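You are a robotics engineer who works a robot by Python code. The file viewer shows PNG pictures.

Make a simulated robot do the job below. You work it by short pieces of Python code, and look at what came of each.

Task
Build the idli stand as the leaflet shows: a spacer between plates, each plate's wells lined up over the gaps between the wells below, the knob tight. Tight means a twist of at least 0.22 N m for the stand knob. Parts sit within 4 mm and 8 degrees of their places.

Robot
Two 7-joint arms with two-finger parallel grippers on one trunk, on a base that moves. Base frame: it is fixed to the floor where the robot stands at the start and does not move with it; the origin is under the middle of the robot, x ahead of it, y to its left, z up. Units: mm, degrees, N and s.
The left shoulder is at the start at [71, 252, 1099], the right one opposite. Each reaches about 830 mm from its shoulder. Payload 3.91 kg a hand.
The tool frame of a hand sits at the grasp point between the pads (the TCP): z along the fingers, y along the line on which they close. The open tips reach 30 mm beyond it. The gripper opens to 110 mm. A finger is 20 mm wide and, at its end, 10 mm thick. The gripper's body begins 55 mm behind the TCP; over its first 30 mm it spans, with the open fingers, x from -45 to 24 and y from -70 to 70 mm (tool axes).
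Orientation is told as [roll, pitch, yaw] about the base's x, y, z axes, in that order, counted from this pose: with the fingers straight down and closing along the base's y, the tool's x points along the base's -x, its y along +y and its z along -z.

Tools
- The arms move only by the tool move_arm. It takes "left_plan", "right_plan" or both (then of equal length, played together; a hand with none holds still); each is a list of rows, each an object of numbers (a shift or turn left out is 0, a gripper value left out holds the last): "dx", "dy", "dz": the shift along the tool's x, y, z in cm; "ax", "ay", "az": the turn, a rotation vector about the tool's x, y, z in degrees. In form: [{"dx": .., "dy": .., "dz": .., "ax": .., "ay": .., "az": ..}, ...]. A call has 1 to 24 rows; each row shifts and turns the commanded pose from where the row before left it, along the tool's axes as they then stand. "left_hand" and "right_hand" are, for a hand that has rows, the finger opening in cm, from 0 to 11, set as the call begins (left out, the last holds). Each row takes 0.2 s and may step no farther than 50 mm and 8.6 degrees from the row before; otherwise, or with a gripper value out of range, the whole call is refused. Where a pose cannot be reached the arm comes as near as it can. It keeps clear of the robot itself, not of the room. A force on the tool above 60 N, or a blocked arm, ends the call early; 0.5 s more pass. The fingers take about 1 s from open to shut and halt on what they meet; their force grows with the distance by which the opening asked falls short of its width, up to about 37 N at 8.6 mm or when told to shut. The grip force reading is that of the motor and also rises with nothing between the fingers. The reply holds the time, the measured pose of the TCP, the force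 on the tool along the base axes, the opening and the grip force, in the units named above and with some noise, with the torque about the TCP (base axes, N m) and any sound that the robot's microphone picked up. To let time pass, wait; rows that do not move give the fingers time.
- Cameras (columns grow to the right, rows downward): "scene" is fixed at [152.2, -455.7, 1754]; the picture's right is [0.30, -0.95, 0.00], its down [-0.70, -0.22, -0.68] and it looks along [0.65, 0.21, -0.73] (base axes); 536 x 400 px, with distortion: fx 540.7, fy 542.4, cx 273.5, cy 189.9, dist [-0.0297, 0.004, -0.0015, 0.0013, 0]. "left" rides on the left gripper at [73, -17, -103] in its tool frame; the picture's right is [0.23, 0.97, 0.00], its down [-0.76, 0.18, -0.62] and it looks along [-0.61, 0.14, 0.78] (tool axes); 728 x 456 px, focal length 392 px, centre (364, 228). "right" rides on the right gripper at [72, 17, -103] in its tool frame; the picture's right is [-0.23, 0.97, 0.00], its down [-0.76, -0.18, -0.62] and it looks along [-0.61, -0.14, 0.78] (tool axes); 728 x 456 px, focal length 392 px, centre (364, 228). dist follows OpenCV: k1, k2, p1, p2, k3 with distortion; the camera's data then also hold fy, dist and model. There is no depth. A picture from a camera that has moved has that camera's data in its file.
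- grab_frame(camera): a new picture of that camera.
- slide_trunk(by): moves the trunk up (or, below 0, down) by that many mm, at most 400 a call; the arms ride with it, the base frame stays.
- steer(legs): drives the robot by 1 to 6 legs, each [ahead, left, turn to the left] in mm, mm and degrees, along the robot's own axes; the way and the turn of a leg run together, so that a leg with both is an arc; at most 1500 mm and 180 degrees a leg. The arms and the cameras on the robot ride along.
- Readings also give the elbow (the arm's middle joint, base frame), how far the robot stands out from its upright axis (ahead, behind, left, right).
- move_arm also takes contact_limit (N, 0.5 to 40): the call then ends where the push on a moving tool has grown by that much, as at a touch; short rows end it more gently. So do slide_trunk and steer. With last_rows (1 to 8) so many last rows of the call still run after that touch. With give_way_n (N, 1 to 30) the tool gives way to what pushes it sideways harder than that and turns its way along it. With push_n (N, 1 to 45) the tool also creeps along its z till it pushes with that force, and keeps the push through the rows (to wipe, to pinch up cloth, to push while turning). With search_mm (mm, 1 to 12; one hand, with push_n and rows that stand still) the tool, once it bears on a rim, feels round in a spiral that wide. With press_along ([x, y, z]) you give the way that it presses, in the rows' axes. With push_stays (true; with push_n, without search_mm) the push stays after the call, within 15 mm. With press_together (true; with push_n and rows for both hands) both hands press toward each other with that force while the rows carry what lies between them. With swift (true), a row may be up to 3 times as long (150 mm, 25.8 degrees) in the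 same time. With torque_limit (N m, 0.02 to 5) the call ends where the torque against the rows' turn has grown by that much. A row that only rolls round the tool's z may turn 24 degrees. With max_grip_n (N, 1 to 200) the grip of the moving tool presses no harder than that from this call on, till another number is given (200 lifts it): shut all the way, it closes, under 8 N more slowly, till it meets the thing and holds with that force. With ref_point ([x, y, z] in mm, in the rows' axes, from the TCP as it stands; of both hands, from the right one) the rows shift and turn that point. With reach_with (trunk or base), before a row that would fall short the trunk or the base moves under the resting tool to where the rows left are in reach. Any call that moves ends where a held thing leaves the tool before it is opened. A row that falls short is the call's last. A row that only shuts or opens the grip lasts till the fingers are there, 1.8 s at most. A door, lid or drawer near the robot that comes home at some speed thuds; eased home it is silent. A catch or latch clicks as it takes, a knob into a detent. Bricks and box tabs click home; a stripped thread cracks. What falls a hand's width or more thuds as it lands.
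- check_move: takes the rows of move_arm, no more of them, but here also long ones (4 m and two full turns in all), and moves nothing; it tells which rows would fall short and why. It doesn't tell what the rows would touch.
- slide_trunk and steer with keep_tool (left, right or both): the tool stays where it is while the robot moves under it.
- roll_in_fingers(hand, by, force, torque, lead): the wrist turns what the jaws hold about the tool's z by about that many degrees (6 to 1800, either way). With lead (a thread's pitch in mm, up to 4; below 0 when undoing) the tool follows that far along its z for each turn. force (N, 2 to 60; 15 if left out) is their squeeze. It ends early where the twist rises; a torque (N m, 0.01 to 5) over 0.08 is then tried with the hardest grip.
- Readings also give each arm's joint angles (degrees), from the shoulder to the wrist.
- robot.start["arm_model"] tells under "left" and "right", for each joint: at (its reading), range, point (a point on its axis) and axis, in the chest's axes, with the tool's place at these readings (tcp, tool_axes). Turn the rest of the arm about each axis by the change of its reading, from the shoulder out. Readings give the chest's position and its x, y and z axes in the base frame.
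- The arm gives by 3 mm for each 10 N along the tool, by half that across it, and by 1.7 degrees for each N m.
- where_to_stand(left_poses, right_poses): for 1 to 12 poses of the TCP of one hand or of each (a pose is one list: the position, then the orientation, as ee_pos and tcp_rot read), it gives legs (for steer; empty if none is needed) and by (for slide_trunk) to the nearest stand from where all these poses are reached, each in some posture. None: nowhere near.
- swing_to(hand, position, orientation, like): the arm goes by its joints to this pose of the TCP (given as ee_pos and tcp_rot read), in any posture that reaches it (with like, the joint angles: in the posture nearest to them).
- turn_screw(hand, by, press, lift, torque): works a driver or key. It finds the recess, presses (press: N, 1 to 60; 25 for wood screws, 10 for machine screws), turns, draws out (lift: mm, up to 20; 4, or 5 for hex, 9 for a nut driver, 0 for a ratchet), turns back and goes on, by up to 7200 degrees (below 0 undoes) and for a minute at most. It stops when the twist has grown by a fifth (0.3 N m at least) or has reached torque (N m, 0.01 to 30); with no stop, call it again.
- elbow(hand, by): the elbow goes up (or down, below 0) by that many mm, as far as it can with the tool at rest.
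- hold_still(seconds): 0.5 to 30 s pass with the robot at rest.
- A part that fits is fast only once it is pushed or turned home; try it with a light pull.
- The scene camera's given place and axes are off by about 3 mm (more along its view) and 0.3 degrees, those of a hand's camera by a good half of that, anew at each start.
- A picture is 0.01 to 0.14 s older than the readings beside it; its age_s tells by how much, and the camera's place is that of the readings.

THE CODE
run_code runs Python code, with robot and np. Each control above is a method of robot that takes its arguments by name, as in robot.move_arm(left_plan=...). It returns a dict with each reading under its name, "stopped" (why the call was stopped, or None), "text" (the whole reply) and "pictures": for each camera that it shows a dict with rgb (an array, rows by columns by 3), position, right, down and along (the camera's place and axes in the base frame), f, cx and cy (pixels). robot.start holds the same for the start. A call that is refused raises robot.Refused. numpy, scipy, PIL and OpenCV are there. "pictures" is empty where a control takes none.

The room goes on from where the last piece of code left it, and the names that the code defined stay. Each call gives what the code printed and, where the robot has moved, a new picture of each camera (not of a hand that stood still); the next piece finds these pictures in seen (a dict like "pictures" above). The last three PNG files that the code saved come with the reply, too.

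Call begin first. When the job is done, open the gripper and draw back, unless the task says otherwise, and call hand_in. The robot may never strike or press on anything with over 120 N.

Request:
begin()

```text
The code runs in /workdir/runs/start0.
time_s: 0.0
left_ee_pos: [355.0, 89.1, 1207.0]
left_tcp_rot: [-0.1, -0.1, 0.0]
left_ft_force: [-0.5, 1.0, -0.2]
left_wrist_torque: [0.02, -0.02, 0.01]
left_opening: 110.3
left_grasp_force: 0.2
left_joint angles: [153.1, 26.1, -73.8, 104.0, -51.4, 109.3, -90.8]
left_elbow: [328.2, 374.5, 1275.5]
right_ee_pos: [317.0, -180.7, 1204.8]
right_tcp_rot: [0.0, -0.1, 0.0]
right_ft_force: [0.7, 0.4, -0.1]
right_wrist_torque: [0.02, 0.03, 0.0]
right_opening: 110.0
right_grasp_force: 0.0
right_joint angles: [150.2, 41.2, -65.8, 115.9, -46.0, 115.2, -89.7]
right_elbow: [298.3, -452.4, 1245.0]
trunk travel left (down, up): [-363.0, 151.0]
robot x, y, heading: [-1.1, 0.7, 0.0]
stands out: [416.0, 303.0, 440.0, 524.0]
chest position: [53.3, 0.4, 1109.2]
chest axes: [[0.8674, 0.0, -0.4976], [0.0, 1.0, 0.0], [0.4976, 0.0, 0.8674]]
at 0 s; pictures: scene, right, left
```

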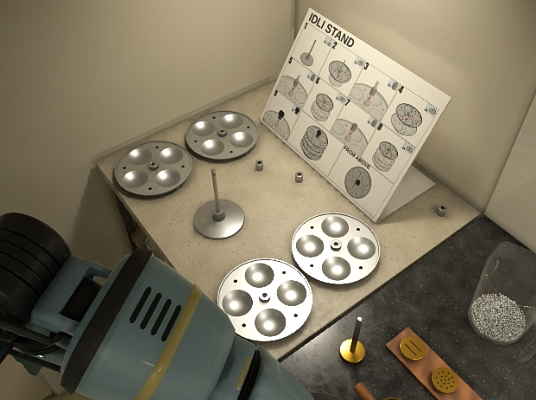

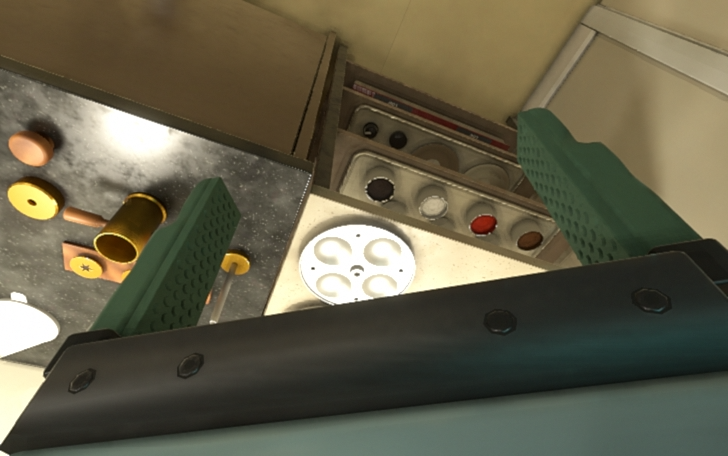

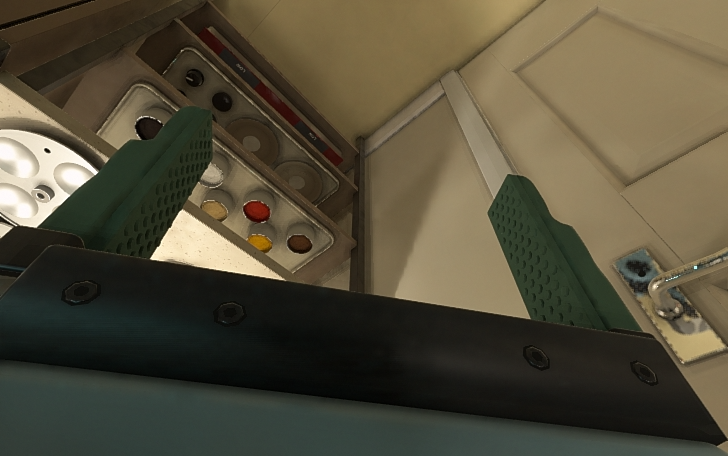

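```python
import cv2, json
from PIL import Image
print(robot.start.keys())
print(robot.start['text'])
print(robot.start['arm_model'])
for k,v in robot.start['pictures'].items():
    print(k,{a:b for a,b in v.items() if a!='rgb'})
im=robot.start['pictures']['scene']['rgb']
Image.fromarray(im).resize((1608,1200),Image.LANCZOS).save('s.png')
Image.fromarray(im[0:230,250:460]).resize((1260,1380),Image.LANCZOS).save('s2.png')
```

```text
dict_keys(['stopped', 'text', 'time_s', 'left_ee_pos', 'left_tcp_rot', 'left_ft_force', 'left_wrist_torque', 'left_opening', 'left_grasp_force', 'left_joint angles', 'left_elbow', 'right_ee_pos', 'right_tcp_rot', 'right_ft_force', 'right_wrist_torque', 'right_opening', 'right_grasp_force', 'right_joint angles', 'right_elbow', 'trunk travel left (down, up)', 'robot x, y, heading', 'stands out', 'chest position', 'chest axes', 'pictures', 'arm_model'])
time_s: 0.0
left_ee_pos: [355.0, 89.1, 1207.0]
left_tcp_rot: [-0.1, -0.1, 0.0]
left_ft_force: [-0.5, 1.0, -0.2]
left_wrist_torque: [0.02, -0.02, 0.01]
left_opening: 110.3
left_grasp_force: 0.2
left_joint angles: [153.1, 26.1, -73.8, 104.0, -51.4, 109.3, -90.8]
left_elbow: [328.2, 374.5, 1275.5]
right_ee_pos: [317.0, -180.7, 1204.8]
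right_tcp_rot: [0.0, -0.1, 0.0]
right_ft_force: [0.7, 0.4, -0.1]
right_wrist_torque: [0.02, 0.03, 0.0]
right_opening: 110.0
right_grasp_force: 0.0
right_joint angles: [150.2, 41.2, -65.8, 115.9, -46.0, 115.2, -89.7]
right_elbow: [298.3, -452.4, 1245.0]
trunk travel left (down, up): [-363.0, 151.0]
robot x, y, heading: [-1.1, 0.7, 0.0]
stands out: [416.0, 303.0, 440.0, 524.0]
chest position: [53.3, 0.4, 1109.2]
chest axes: [[0.8674, 0.0, -0.4976], [0.0, 1.0, 0.0], [0.4976, 0.0, 0.8674]]
{'left': {'at': [153.07, 26.15, -73.83, 103.99, -51.36, 109.34, -90.79], 'range': [[-66.0, 170.0], [-23.0, 147.0], [-147.0, 147.0], [2.0, 144.0], [-164.0, 164.0], [-115.0, 115.0], [-172.0, 172.0]], 'point': [[20.0, 182.0, 0.0], [20.0, 252.0, 0.0], [60.6, 296.0, 79.9], [153.6, 372.8, 281.4], [150.0, 286.7, 337.4], [118.0, 89.7, 399.1], [145.4, 89.6, 351.4]], 'axis': [[0.0, -1.0, 0.0], [-0.8916, 0.0, 0.4529], [-0.4066, -0.4407, -0.8003], [0.9119, -0.25, -0.3256], [0.1531, 0.9431, -0.2952], [0.8669, 0.0152, 0.4983], [-0.4984, 0.0012, 0.867]], 'slides': [False, False, False, False, False, False, False], 'tcp': [212.7, 89.4, 234.3], 'tool_axes': [[-0.867, -0.0013, -0.4984], [-0.0006, 1.0, -0.0017], [0.4984, -0.0012, -0.867]]}, 'right': {'at': [150.15, 41.19, -65.81, 115.91, -45.99, 115.16, -89.73], 'range': [[-66.0, 170.0], [-23.0, 147.0], [-147.0, 147.0], [2.0, 144.0], [-164.0, 164.0], [-115.0, 115.0], [-172.0, 172.0]], 'point': [[20.0, -182.0, 0.0], [20.0, -252.0, 0.0], [57.4, -317.7, 65.2], [143.0, -450.6, 239.0], [131.2, -370.4, 302.2], [86.5, -181.3, 378.8], [113.8, -181.3, 331.1]], 'axis': [[0.0, -1.0, 0.0], [0.8673, 0.0, -0.4977], [0.3745, -0.6585, 0.6527], [-0.9255, -0.3084, 0.2199], [-0.2144, 0.9052, 0.3669], [-0.8676, -0.004, -0.4973], [0.4973, -0.0003, -0.8676]], 'slides': [False, False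, False, False, False, False, False], 'tcp': [180.9, -181.3, 214.0], 'tool_axes': [[-0.8676, 0.0008, -0.4973], [0.0008, 1.0, 0.0002], [0.4973, -0.0003, -0.8676]]}}
scene {'position': array([ 152.2, -455.7, 1754. ]), 'right': array([ 0.3036, -0.9528,  0.    ]), 'down': array([-0.698 , -0.2224, -0.6807]), 'along': array([ 0.6486,  0.2067, -0.7326]), 'f': 540.7, 'cx': 273.5, 'cy': 189.9, 'fy': 542.4, 'dist': array([-0.0297,  0.004 , -0.0015,  0.0013,  0.    ]), 'model': 'radial', 'age_s': 0.045}
right {'position': array([ 244.2, -165.1, 1308. ]), 'right': array([0.2267, 0.974 , 0.0018]), 'down': array([ 0.7621, -0.1786,  0.6223]), 'along': array([ 0.6064, -0.1397, -0.7828]), 'f': 392.0, 'cx': 364.0, 'cy': 228.0, 'age_s': 0.038}
left {'position': array([ 283.3,   73.1, 1309.1]), 'right': array([-0.2284,  0.9735, -0.0032]), 'down': array([0.7613, 0.1807, 0.6228]), 'along': array([ 0.6068,  0.1398, -0.7825]), 'f': 392.0, 'cx': 364.0, 'cy': 228.0, 'age_s': 0.026}
at 0 s; pictures: s.png, s2.png
```

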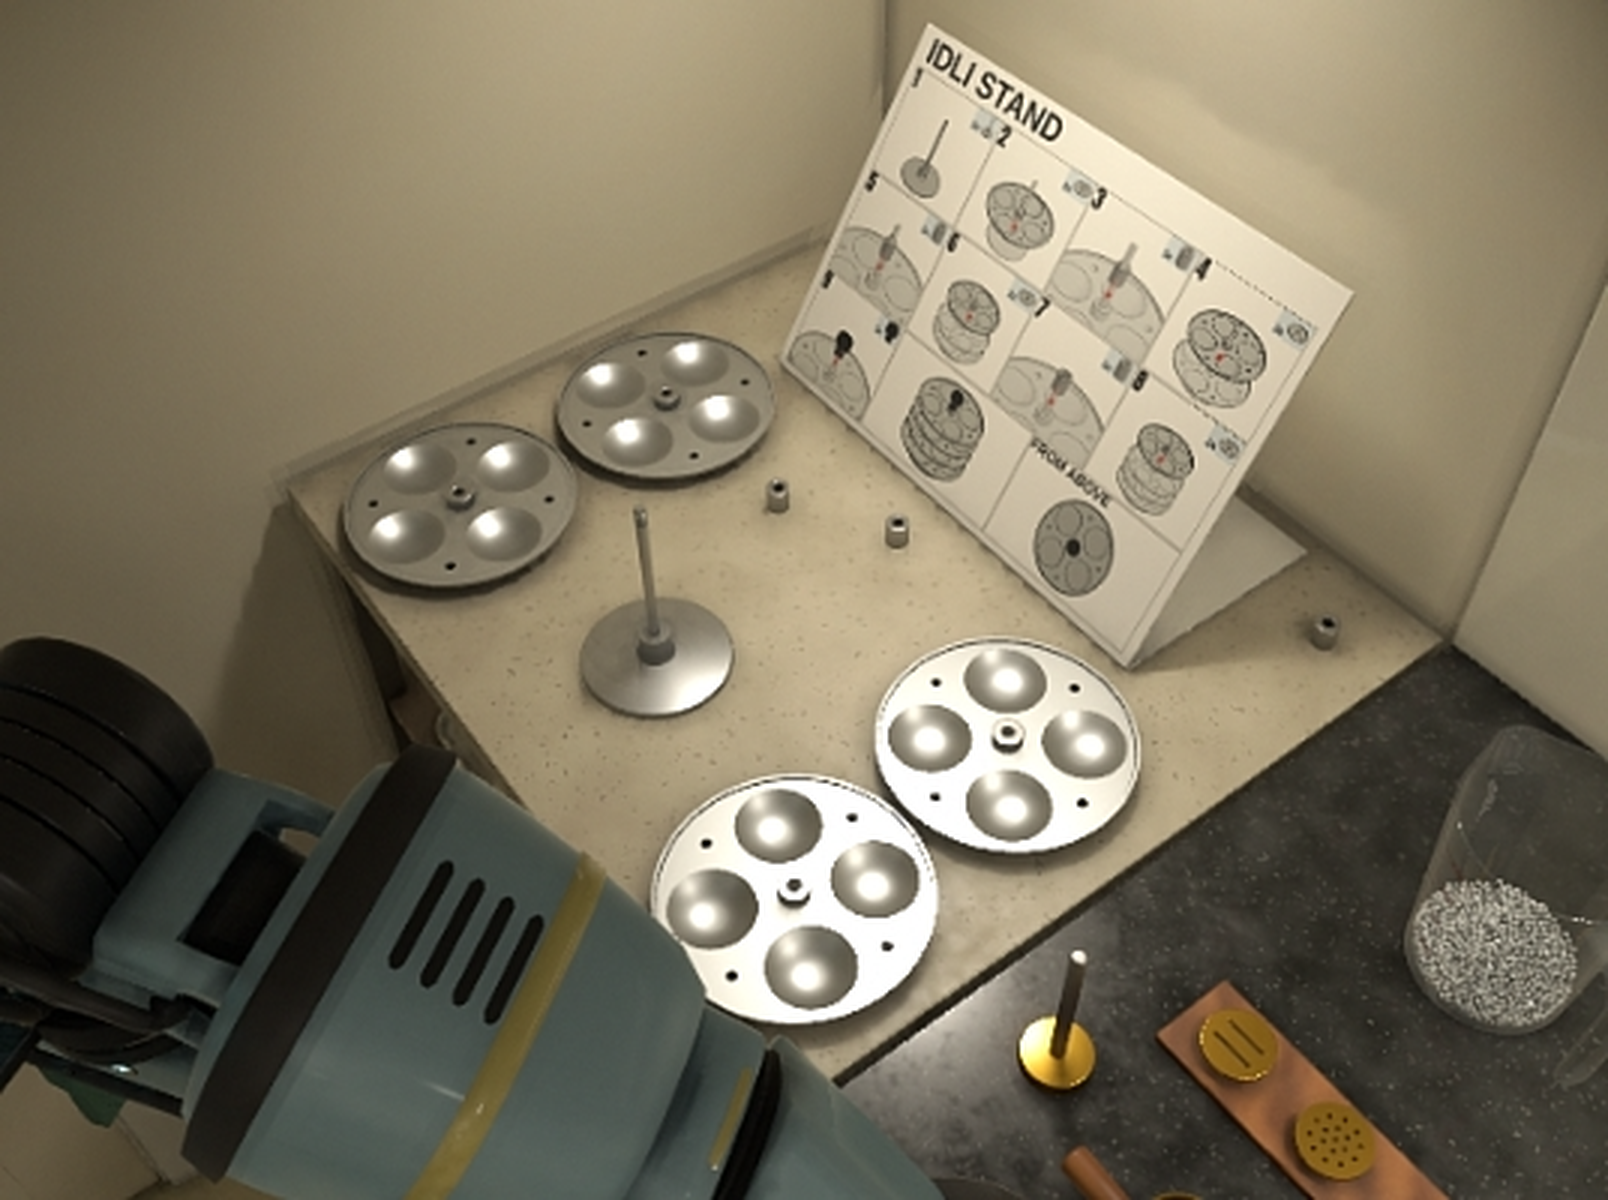

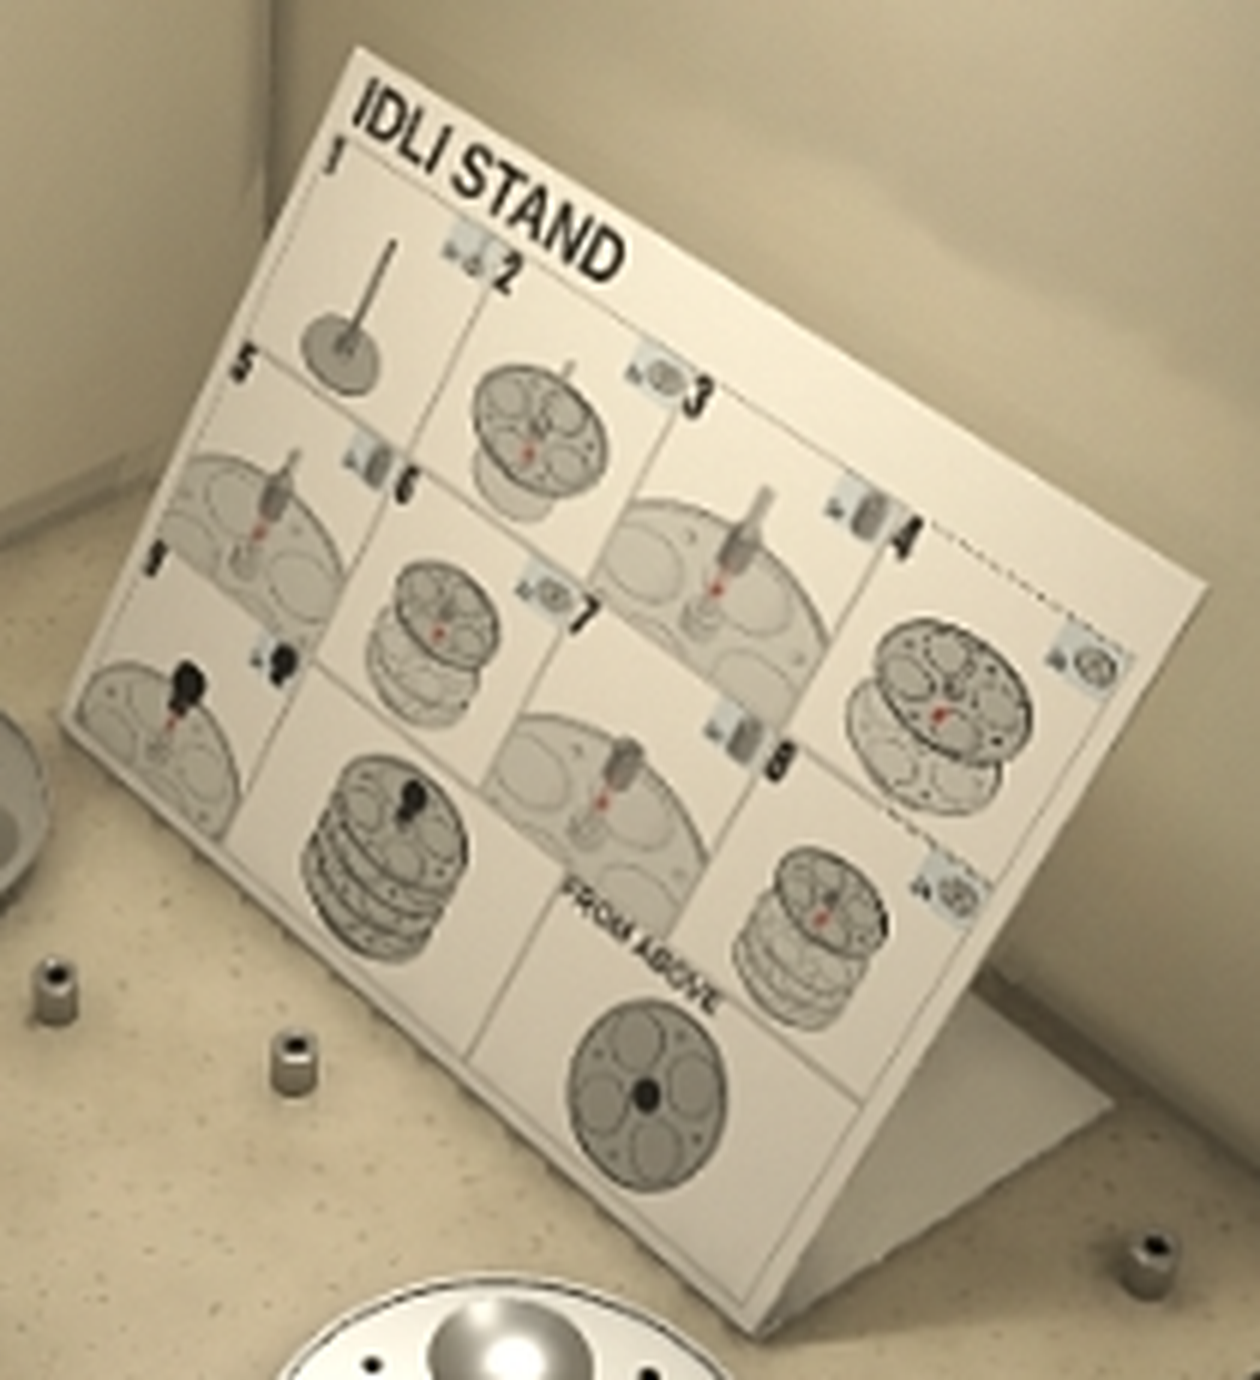

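```python
from scipy.spatial.transform import Rotation as Rot
def ray(p,u,v):
    if 'dist' in p and p.get('dist') is not None:
        K=np.array([[p['f'],0,p['cx']],[0,p.get('fy',p['f']),p['cy']],[0,0,1.]])
        x,y=cv2.undistortPoints(np.array([[[u,v]]],float),K,np.array(p['dist'],float))[0,0]
    else:
        x,y=(u-p['cx'])/p['f'],(v-p['cy'])/p['f']
    d=np.array(p['along'])+x*np.array(p['right'])+y*np.array(p['down'])
    return np.array(p['position'],float),d/np.linalg.norm(d)
def onz(p,u,v,z):
    o,d=ray(p,u,v); return o+d*(z-o[2])/d[2]
def proj(p,X):
    X=np.atleast_2d(np.array(X,float))-np.array(p['position'])
    c=np.stack([X@p['right'],X@p['down'],X@p['along']],1)
    if 'dist' in p and p.get('dist') is not None:
        K=np.array([[p['f'],0,p['cx']],[0,p.get('fy',p['f']),p['cy']],[0,0,1.]])
        r=cv2.projectPoints(c.reshape(-1,1,3),np.zeros(3),np.zeros(3),K,np.array(p['dist'],float))[0].reshape(-1,2)
    else:
        r=np.stack([p['cx']+p['f']*c[:,0]/c[:,2],p['cy']+p['f']*c[:,1]/c[:,2]],1)
    return r
def tri(obs):
    A=np.zeros((3,3));b=np.zeros(3);rs=[]
    for p,u,v in obs:
        o,d=ray(p,u,v);M=np.eye(3)-np.outer(d,d);A+=M;b+=M@o;rs.append((o,d))
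    X=np.linalg.solve(A,b)
    return X,[float(np.linalg.norm(np.cross(X-o,d))) for o,d in rs]
P0=robot.start['pictures']
print(tri([(P0['scene'],264.7,295),(P0['right'],356.5,270),(P0['left'],42,193)]))
print(tri([(P0['scene'],352,352),(P0['right'],235,264)]))
def crop(p,x0,y0,x1,y1,s,name,flip=False):
    im=p['rgb'] if isinstance(p,dict) else p
    I=Image.fromarray(im[y0:y1,x0:x1]).resize((int((x1-x0)*s),int((y1-y0)*s)),Image.BICUBIC)
    if flip: I=I.rotate(180)
    I.save(name)
crop(P0['right'],280,40,600,320,4,'a.png')
crop(P0['left'],0,0,380,300,4,'b.png')
```

```text
(array([ 661.83358546, -274.83498949,  876.0484318 ]), [5.378272827193773, 4.297301116301602, 3.159478325307902])
(array([ 609.7211416 , -454.5538582 ,  866.94845759]), [0.045128548074132836, 0.04512854807406926])
at 0 s; pictures: a.png, b.png
```

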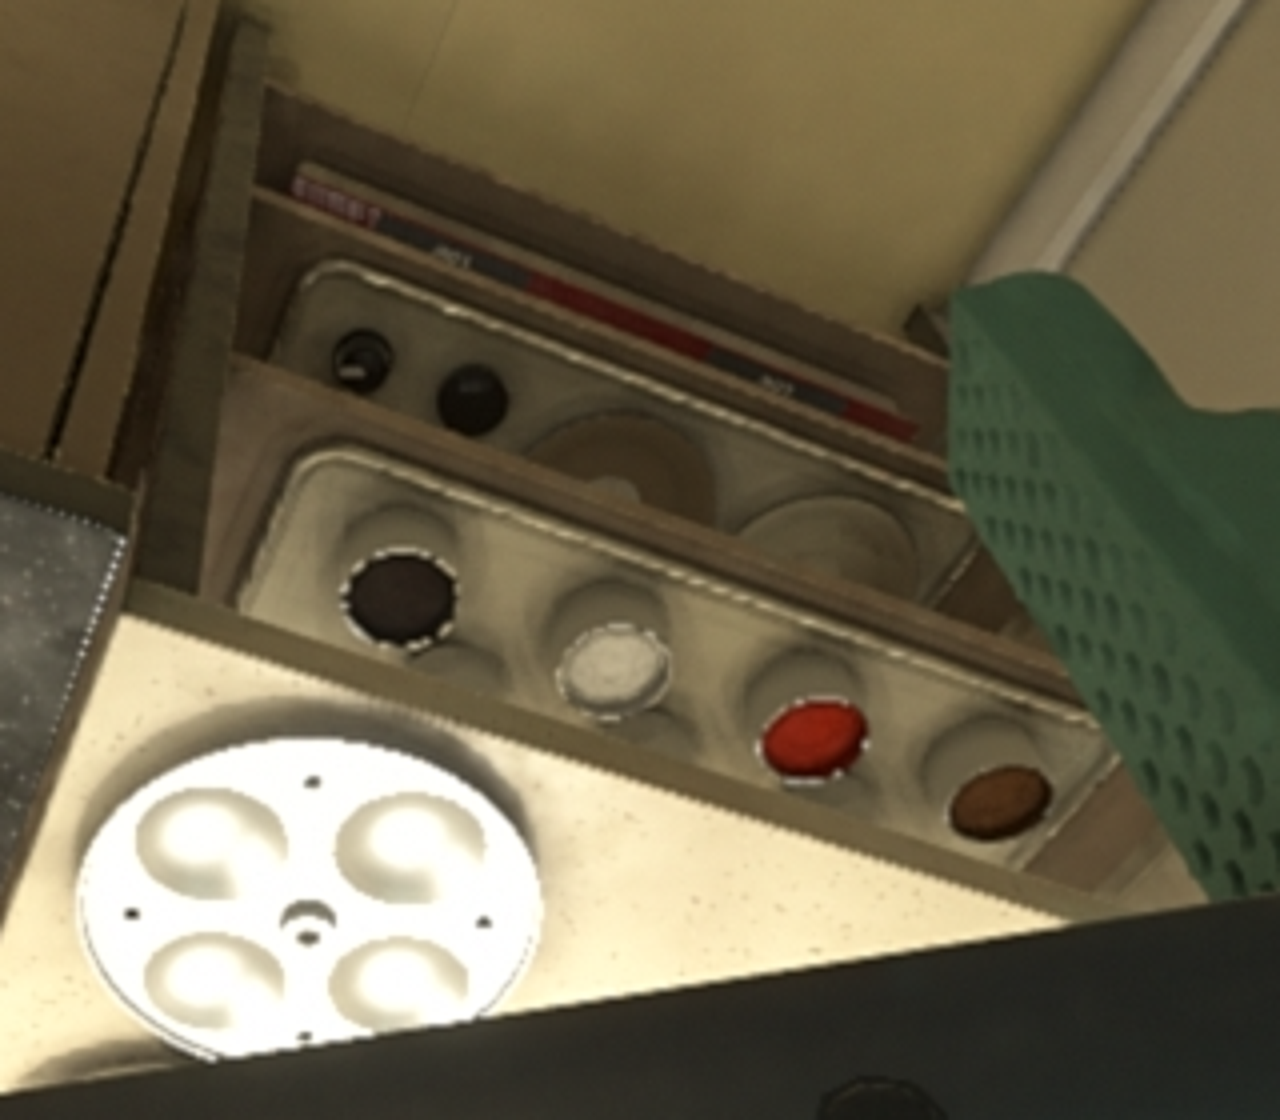

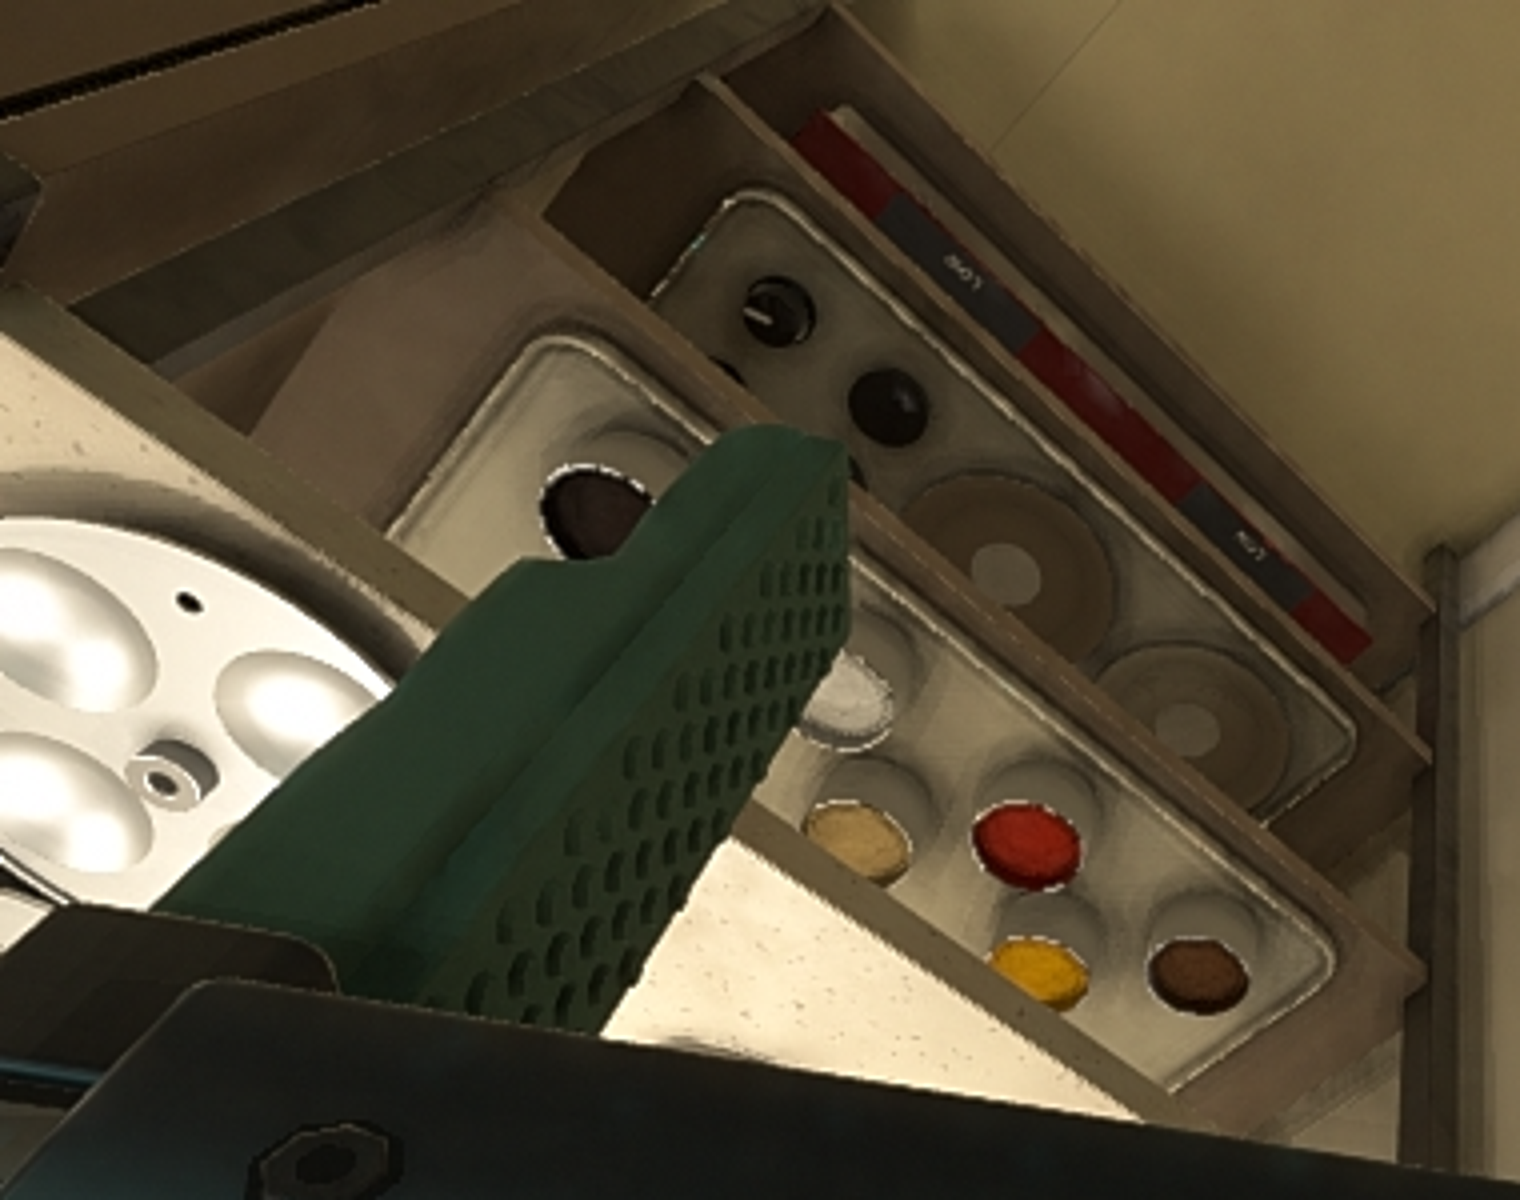

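```python
S=P0['scene']
for n,(u,v,z) in dict(A=(264.7,295,880),B=(336,244.5,880),C=(153,164,880),D=(222,131,880),base=(219,219,860),rodtop=(213.5,170,1000),s1=(259,168,860),s2=(299,180,860),s3=(441.5,213,860),
  cFL=(96,163,857),cBL=(290,76,857),cBR=(482,214,857),cR=(280,361,857),lfL=(260,121,857),lfR=(376,222,857),lfB=(435,184,857)).items():
    print(n,onz(S,u,v,z).round(0))
for z in (960,980,1000,1020): print(onz(S,213.5,170,z))
# top-down rectification
def topdown(p,z,x0,x1,y0,y1,s,name=None):
    xs=np.arange(x1,x0,-1/s); ys=np.arange(y1,y0,-1/s)
    XX,YY=np.meshgrid(xs,ys,indexing='ij')
    pts=np.stack([XX.ravel(),YY.ravel(),np.full(XX.size,z)],1)
    uv=proj(p,pts).reshape(len(xs),len(ys),2).astype(np.float32)
    out=cv2.remap(p['rgb'],uv[...,0],uv[...,1],cv2.INTER_CUBIC)
    if name: Image.fromarray(out).save(name)
    return out
t=topdown(S,860,400,1400,-700,500,1,'a.png')
```

```text
A [ 666. -275.  880.]
B [ 821. -375.  880.]
C [919.  81. 880.]
D [1075.  -29.  880.]
base [ 827. -118.  860.]
rodtop [ 835. -114. 1000.]
s1 [1000. -150.  860.]
s2 [ 991. -250.  860.]
s3 [ 989. -572.  860.]
cFL [901. 227. 857.]
cBL [1376. -114.  857.]
cBR [1016. -658.  857.]
cR [ 560. -338.  857.]
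lfL [1165.  -96.  857.]
lfR [ 924. -441.  857.]
lfB [1076. -550.  857.]
[870.8751908  -95.89021671 960.        ]
[ 852.77254116 -104.95343543  980.        ]
[ 834.66989152 -114.01665415 1000.        ]
[ 816.56724187 -123.07987287 1020.        ]
at 0 s; pictures: a.png
```

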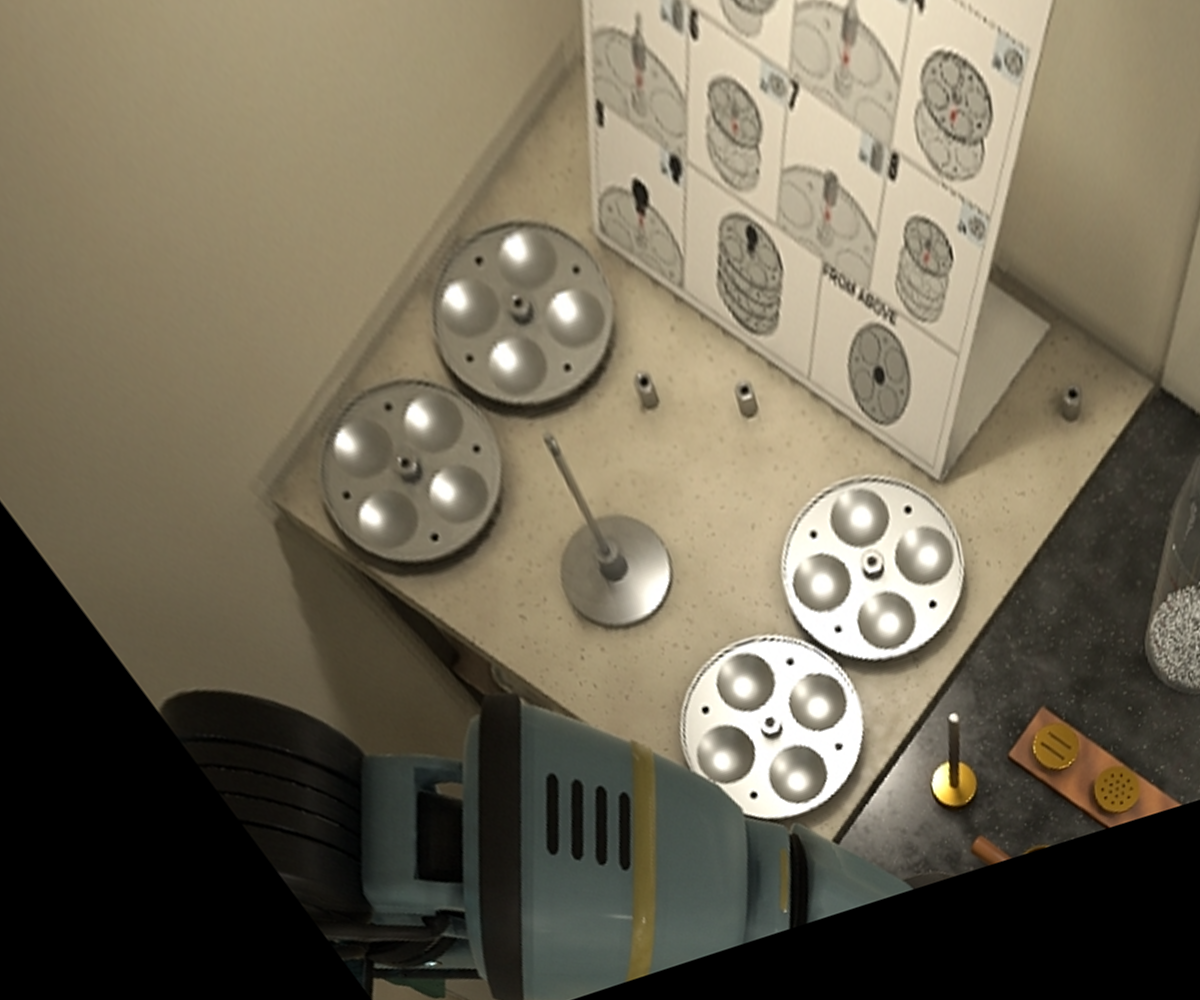

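```python
R0=np.diag([-1.,1,-1])
def rpy2R(r): return Rot.from_euler('xyz',r,degrees=True).as_matrix()@R0
def R2rpy(R): return Rot.from_matrix(R@R0.T).as_euler('xyz',degrees=True)
last=dict(robot.start)
def upd(r):
    global last
    for k,v in r.items():
        if k!='pictures': last[k]=v
    return r
def pose(h): return np.array(last[h+'_ee_pos'],float), rpy2R(last[h+'_tcp_rot'])
def mkrows(p0,R0_,p1,R1,step=40,astep=7,n=None):
    rv=Rot.from_matrix(R0_.T@R1).as_rotvec(degrees=True)
    if n is None: n=int(max(1,np.ceil(np.linalg.norm(p1-p0)/step),np.ceil(np.linalg.norm(rv)/astep)))
    rows=[];R=R0_.copy();dR=Rot.from_rotvec(rv/n,degrees=True).as_matrix()
    for i in range(n):
        d=R.T@(p1-p0)/n/10
        rows.append(dict(dx=float(d[0]),dy=float(d[1]),dz=float(d[2]),ax=float(rv[0]/n),ay=float(rv[1]/n),az=float(rv[2]/n)))
        R=R@dR
    return rows
def brief(h,r=None):
    r=r or last
    print(h,'t',r['time_s'],'pos',r[h+'_ee_pos'],'rot',r[h+'_tcp_rot'],'F',r[h+'_ft_force'],'T',r[h+'_wrist_torque'],'open',r[h+'_opening'],'g',r[h+'_grasp_force'],'\n    J',r[h+'_joint angles'],'elb',r[h+'_elbow'],'stop',r.get('stopped'))
def goto(h,p=None,rpy=None,R=None,grip=None,step=40,astep=7,quiet=False,hold=0,**kw):
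    p0,Ra=pose(h)
    p=p0 if p is None else np.array(p,float)
    if R is None: R=Ra if rpy is None else rpy2R(rpy)
    rows=mkrows(p0,Ra,p,R,step,astep)+[dict(dx=0.0)]*hold
    while rows:
        a={h+'_plan':rows[:24]}; rows=rows[24:]
        if grip is not None: a[h+'_hand']=grip/10
        r=upd(robot.move_arm(**a,**kw))
        if r['stopped']: print('STOPPED',r['stopped']); break
    if not quiet: brief(h)
    return r
def chk(h,p,rpy=None,R=None,step=40):
    p0,Ra=pose(h)
    if R is None: R=Ra if rpy is None else rpy2R(rpy)
    rows=mkrows(p0,Ra,np.array(p,float),R,step,7)
    if len(rows)>24: rows=mkrows(p0,Ra,np.array(p,float),R,n=24)
    r=robot.check_move(**{h+'_plan':rows}); print(r['text']); return r
r=chk('right',[480,-300,1250],[0,-30,0])
r=chk('left',[480,100,1250],[0,-30,-20])
print(rpy2R([0,-30,0])[:,2])
```

```text
every row is in reach
every row is in reach
[ 0.5        0.        -0.8660254]
at 0 s; pictures: scene
```

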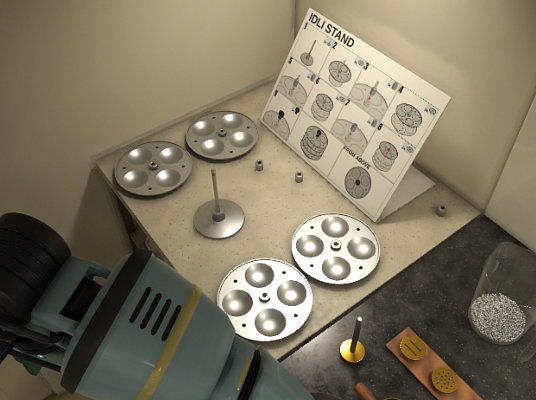

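```python
r=goto('right',[420,-300,1200],[0,-30,-20])
r=goto('left',[500,60,1220],[0,-35,-35])
```

```text
right t 1.7 pos [420.4, -300.6, 1201.7] rot [0.0, -30.0, -20.2] F [-0.4, -0.7, 0.2] T [0.02, -0.01, 0.0] open 110.0 g 0.1 
    J [153.3, 57.9, -75.0, 119.8, -82.7, 114.2, -100.1] elb [233.2, -518.4, 1214.9] stop None
left t 3.7 pos [500.5, 59.3, 1217.8] rot [0.2, -34.8, -35.0] F [-0.3, 1.0, -1.2] T [0.0, -0.02, -0.01] open 110.3 g 0.1 
    J [143.0, 28.4, -68.8, 100.0, -86.5, 90.7, -138.7] elb [348.3, 382.9, 1226.3] stop None
at 4 s; pictures: scene, right, left
```

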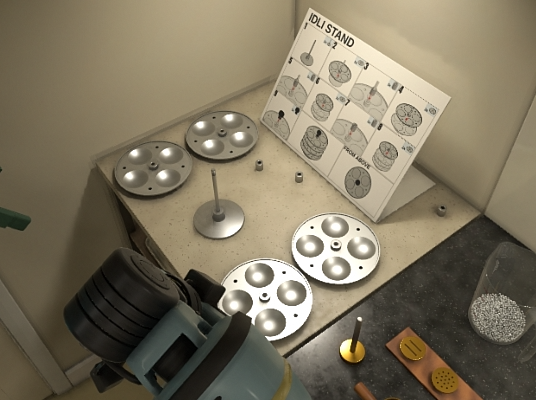

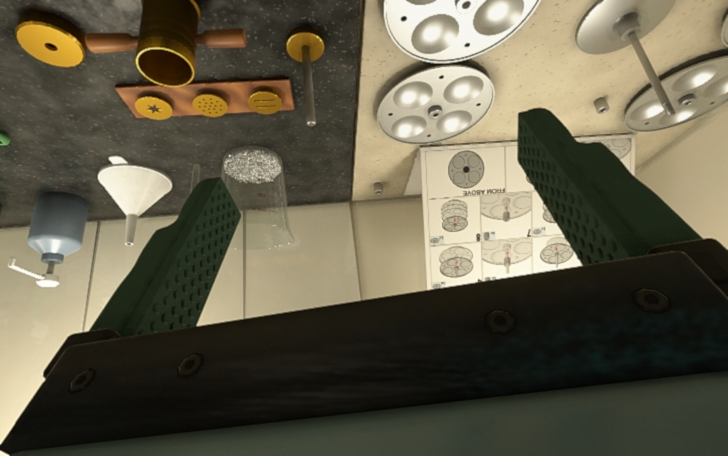

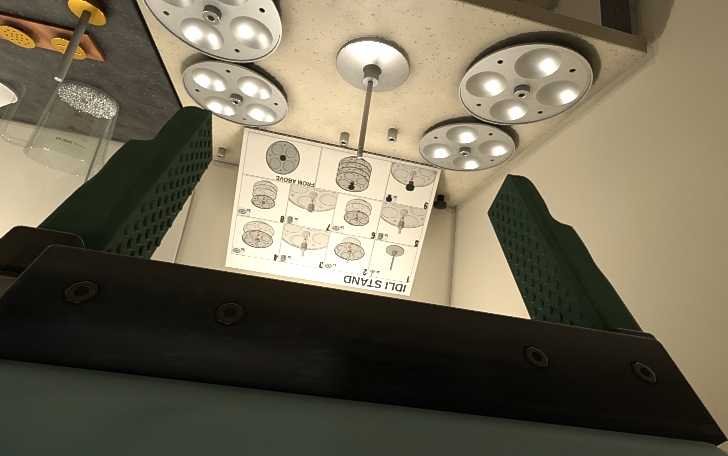

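```python
P1={k:v for k,v in seen.items()}
crop(P1['left'],200,100,480,310,5,'a.png',flip=True)
print(onz(P1['left'],440,198,857))
def uvf(X):
    c,s=np.cos(np.radians(-35)),np.sin(np.radians(-35))
    return np.array([X[0]*c+X[1]*s,-X[0]*s+X[1]*c,*X[2:]])
def xyf(U):
    c,s=np.cos(np.radians(-35)),np.sin(np.radians(-35))
    return np.array([U[0]*c-U[1]*s,U[0]*s+U[1]*c,*U[2:]])
print(uvf(onz(P1['left'],440,198,857)))
for n,o in dict(C=[(S,153,164),(P1['left'],521,93.5)],D=[(S,222,131),(P1['left'],465,153),(P1['right'],688,102)],B=[(S,336,244.5),(P1['left'],236,100),(P1['right'],435,112)],rod=[(S,213.5,170),(P1['left'],360,155),(P1['right'],670,111)],
   s1=[(S,259.3,162),(P1['left'],392.5,139.5)],s2=[(S,299.3,173.5),(P1['left'],344,143),(P1['right'],603,110)],s3=[(S,442.5,208),(P1['left'],220,156),(P1['right'],378.5,192)]).items():
    X,e=tri(o);print(n,X.round(1),uvf(X).round(1),np.round(e,1))
```

```text
[1331.01377152 -142.28132317  857.        ]
[1171.91186622  646.88809906  857.        ]
C [918.3  81.  876.9] [705.8 593.1 876.9] [2.7 2.7]
D [1072.6  -27.   877.8] [894.2 593.1 877.8] [3.7 2.4 4.5]
B [ 818.9 -375.2  876.5] [886.  162.4 876.5] [4.  2.2 2.7]
rod [ 823.  -117.5 1007.1] [ 741.5  375.8 1007.1] [4.  2.4 4.4]
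s1 [1000.4 -151.1  876.7] [906.2 450.1 876.7] [2. 2.]
s2 [ 943.8 -211.   911.6] [894.1 368.5 911.6] [49.1 10.1 55.6]
s3 [ 983.4 -570.7  878.8] [1132.9   96.5  878.8] [2.3 1.9 0.8]
at 4 s; pictures: a.png
```

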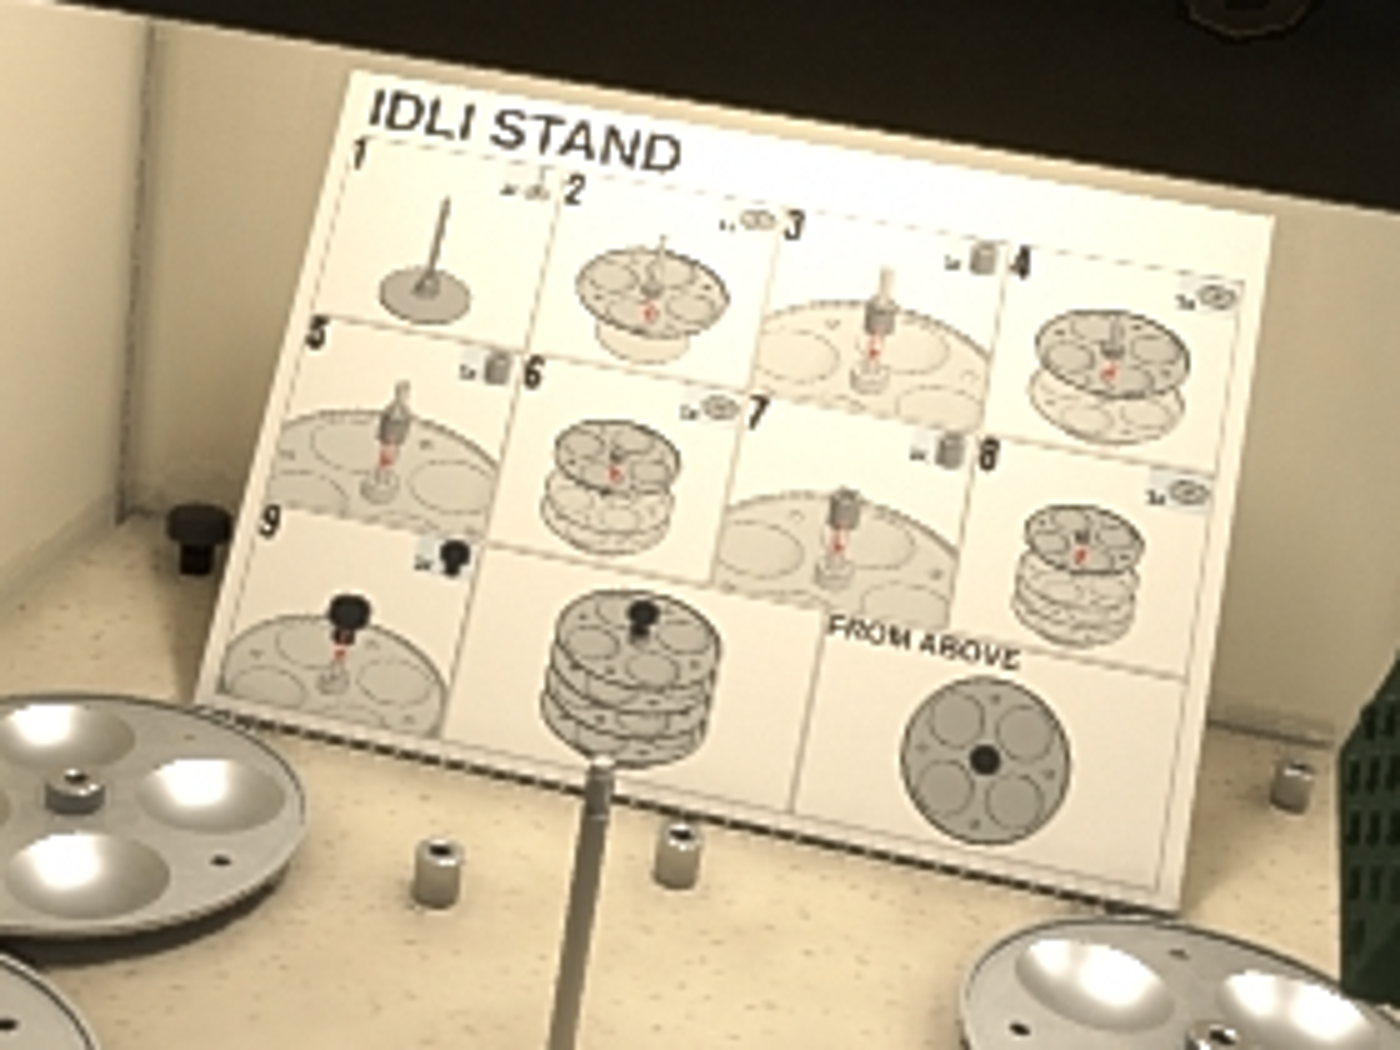

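```python
L=P1['left'];Rr=P1['right']
for n,o in dict(TL=[(S,310,8),(L,409.5,295.5)],TR=[(S,451,97),(L,225,266.5)],BL=[(S,260,120.5),(L,441.5,168.5)],BR=[(S,376,222),(L,244,127.5),(Rr,419,145)],
   FL=[(S,96,163),(L,646,50)],cBR=[(S,482,214),(Rr,351,202)]).items():
    X,e=tri(o);print(n,X.round(1),uvf(X).round(1),np.round(e,1))
print('corner',uvf(onz(L,455,206,855)), 'knob',uvf(onz(L,441,196.5,855)))
for uv_ in [(312,173),(0,67),(150,120)]: print(uvf(onz(P0['right'],*uv_,860)))
for uv_ in [(310,193),(545,270)]: print('table',uvf(onz(P0['right'],*uv_,855)))
r=goto('right',[400,-250,1200],[0,35,0])
```

```text
TL [1281.1 -184.3 1124.7] [1155.2  583.9 1124.7] [0.3 0.3]
TR [1032.7 -526.  1127.5] [1147.7  161.5 1127.5] [1.7 1.7]
BL [1162.9  -97.5  859.8] [1008.5  587.1  859.8] [0.8 0.8]
BR [ 913.  -441.5  861.8] [1001.1  162.   861.8] [5.  2.8 5.6]
FL [906.8 232.7 846.3] [609.3 710.7 846.3] [2.5 2.5]
cBR [1011.5 -656.7  861.4] [1205.2   42.2  861.4] [0.1 0.1]
corner [1209.75537621  704.96253643  855.        ] knob [1165.74641497  647.09073992  855.        ]
[564.64797255  40.5945146  860.        ]
[ 563.82548455 -317.22962306  860.        ]
[ 566.86973196 -160.86709972  860.        ]
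table [599.04677607  47.82051179 855.        ]
table [600.31446585 443.69187801 855.        ]
right t 5.7 pos [405.3, -264.7, 1196.9] rot [-2.3, 16.7, -6.0] F [0.1, 0.5, -0.1] T [0.01, 0.01, 0.02] open 110.0 g 0.0 
    J [169.1, 44.5, -109.3, 94.4, -41.3, 115.3, -121.5] elb [245.5, -463.9, 1288.8] stop None
at 6 s; pictures: scene, right
```

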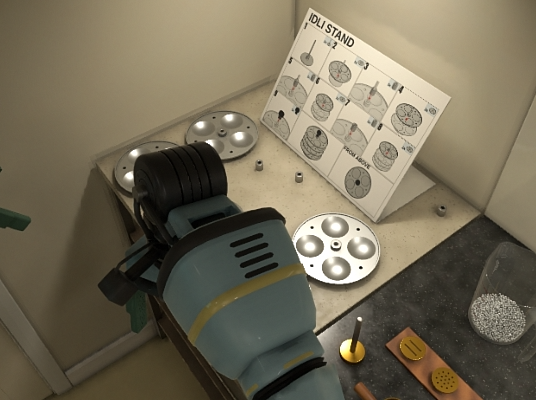

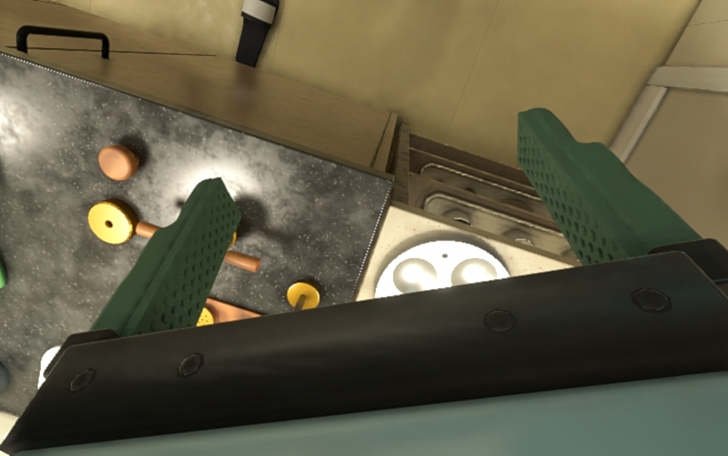

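```python
print(r['text'])
P2=dict(seen)
print(onz(P2['right'],250,60,0),onz(P2['right'],262,0,0), uvf(onz(P2['right'],250,60,0)))
crop(P2['right'],150,0,400,140,4,'a.png')
r=goto('right',[380,-250,1180],[0,0,0])
print(r['text'])
chk('right',[380,-250,1180],[0,0,90]);chk('right',[380,-250,1180],[0,0,-90]);chk('right',[380,-250,1180],[0,0,170])
```

```text
time_s: 5.7
left_ee_pos: [500.4, 59.4, 1217.8]
left_tcp_rot: [0.3, -34.9, -35.1]
left_ft_force: [-0.7, 0.6, 0.1]
left_wrist_torque: [0.05, -0.04, 0.01]
left_opening: 110.3
left_grasp_force: 0.1
left_joint angles: [142.7, 28.5, -69.0, 100.4, -86.8, 90.5, -138.6]
left_elbow: [347.6, 386.6, 1226.8]
right_ee_pos: [405.3, -264.7, 1196.9]
right_tcp_rot: [-2.3, 16.7, -6.0]
right_ft_force: [0.1, 0.5, -0.1]
right_wrist_torque: [0.01, 0.01, 0.02]
right_opening: 110.0
right_grasp_force: 0.0
right_joint angles: [169.1, 44.5, -109.3, 94.4, -41.3, 115.3, -121.5]
right_elbow: [245.5, -463.9, 1288.8]
right hand out of reach, approached as far as the arm can: row 8 (row 8: joint 1, 6 at its end (1 is at the shoulder); short by 4.0 mm and 6.0 degrees)
right joints allow a turn about the tool's z of: [290.0, -50.0]
trunk travel left (down, up): [-363.0, 151.0]
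robot x, y, heading: [-1.1, 0.7, 0.0]
stands out: [558.0, 303.0, 459.0, 542.0]
chest position: [53.6, -0.2, 1109.3]
chest axes: [[0.8678, 0.0, -0.497], [0.0, 1.0, 0.0001], [0.497, -0.0001, 0.8678]]
[ 201.64975148 -716.69725997    0.        ] [  60.98810372 -611.41556219    0.        ] [ 576.26246647 -471.4224798     0.        ]
right t 6.7 pos [380.8, -249.6, 1180.4] rot [0.1, 0.1, -0.2] F [-0.1, 0.1, 0.4] T [0.0, 0.01, -0.01] open 110.0 g 0.1 
    J [166.8, 52.0, -97.4, 111.1, -51.6, 106.9, -116.7] elb [231.6, -495.3, 1262.3] stop None
time_s: 6.7
left_ee_pos: [500.2, 59.4, 1217.8]
left_tcp_rot: [0.3, -34.9, -35.1]
left_ft_force: [0.0, -0.3, 0.0]
left_wrist_torque: [-0.02, -0.02, -0.01]
left_opening: 110.3
left_grasp_force: 0.0
left_joint angles: [142.8, 28.5, -69.0, 100.4, -86.7, 90.5, -138.6]
left_elbow: [347.6, 386.6, 1226.8]
right_ee_pos: [380.8, -249.6, 1180.4]
right_tcp_rot: [0.1, 0.1, -0.2]
right_ft_force: [-0.1, 0.1, 0.4]
right_wrist_torque: [0.0, 0.01, -0.01]
right_opening: 110.0
right_grasp_force: 0.1
right_joint angles: [166.8, 52.0, -97.4, 111.1, -51.6, 106.9, -116.7]
right_elbow: [231.6, -495.3, 1262.3]
right joints allow a turn about the tool's z of: [290.0, -60.0]
trunk travel left (down, up): [-363.0, 151.0]
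robot x, y, heading: [-1.1, 0.7, 0.0]
stands out: [558.0, 303.0, 459.0, 565.0]
chest position: [53.6, -0.3, 1108.9]
chest axes: [[0.8676, 0.0001, -0.4973], [0.0, 1.0, 0.0001], [0.4973, -0.0001, 0.8676]]
right hand would fall short: row 10, 11, 12, 13 (row 10: joint 6, 7 at its end (1 is at the shoulder); short by 2.0 mm and 7.0 degrees; another posture of the arm reaches the last pose; with reach_with the robot looks for a place from which the rows are in reach)
every row is in reach
right hand would fall short: row 10, 11, 12, 13, 14, 15, 16, 17, 18, 19, 20, 21, 22, 23, 24 (row 10: joint 6, 7 at its end (1 is at the shoulder); short by 1.0 mm and 7.0 degrees; another posture of the arm reaches the last pose; with reach_with the robot looks for a place from which the rows are in reach)
at 7 s; pictures: scene, right, a.png
```

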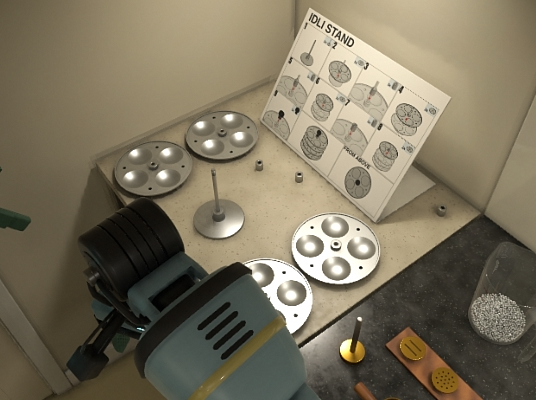

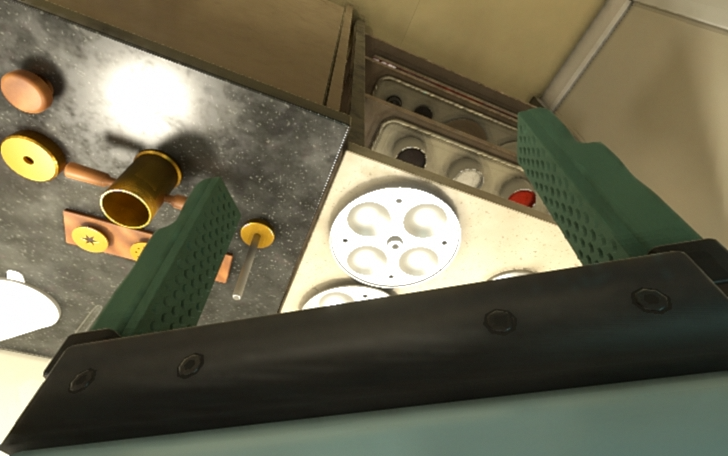

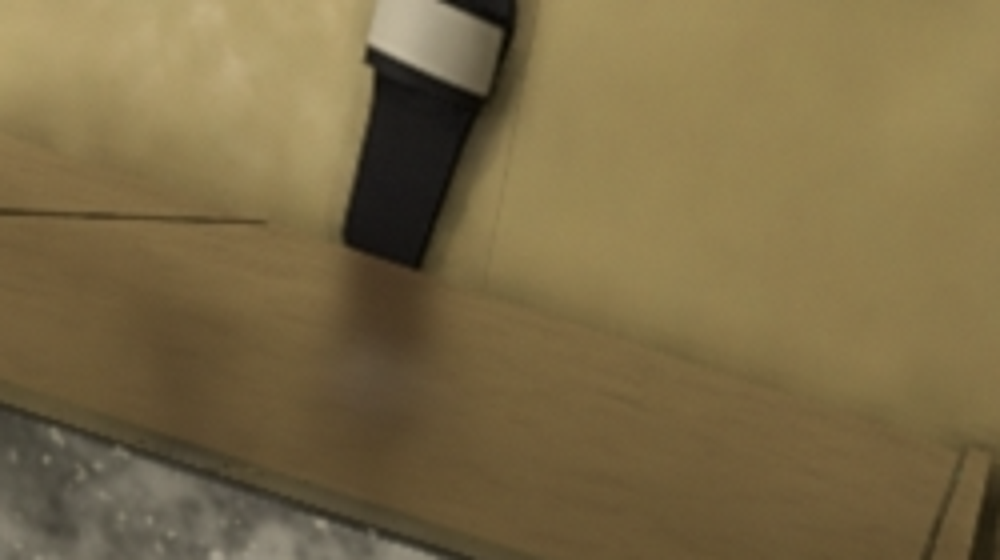

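```python
_goto=goto
def goto(h,*a,**k):
    r=_goto(h,*a,**k)
    for l in r['text'].split('\n'):
        if ':' in l and l.split(':')[0] in r: continue
        if 'joints allow' in l: continue
        print('  >>',l)
    return r
r=goto('right',[400,-230,1150],[0,0,-100])
Pa=r['pictures']['right']
Image.fromarray(Pa['rgb']).save('a.png')
r=goto('right',[420,-200,1150],[0,0,-180])
```

```text
right t 10.2 pos [400.2, -229.0, 1149.4] rot [0.0, 0.1, -100.1] F [-0.3, 0.3, 0.3] T [-0.02, -0.03, -0.01] open 110.0 g 0.1 
    J [159.9, 49.8, -94.5, 112.0, -55.8, 103.9, -14.4] elb [257.9, -484.0, 1248.3] stop None
Traceback (most recent call last):
  File "code9", line 11, in <module>
    Pa=r['pictures']['right']
       ~~~~~~~~~~~~~^^^^^^^^^
KeyError: 'right'
at 10 s; pictures: scene, right
```

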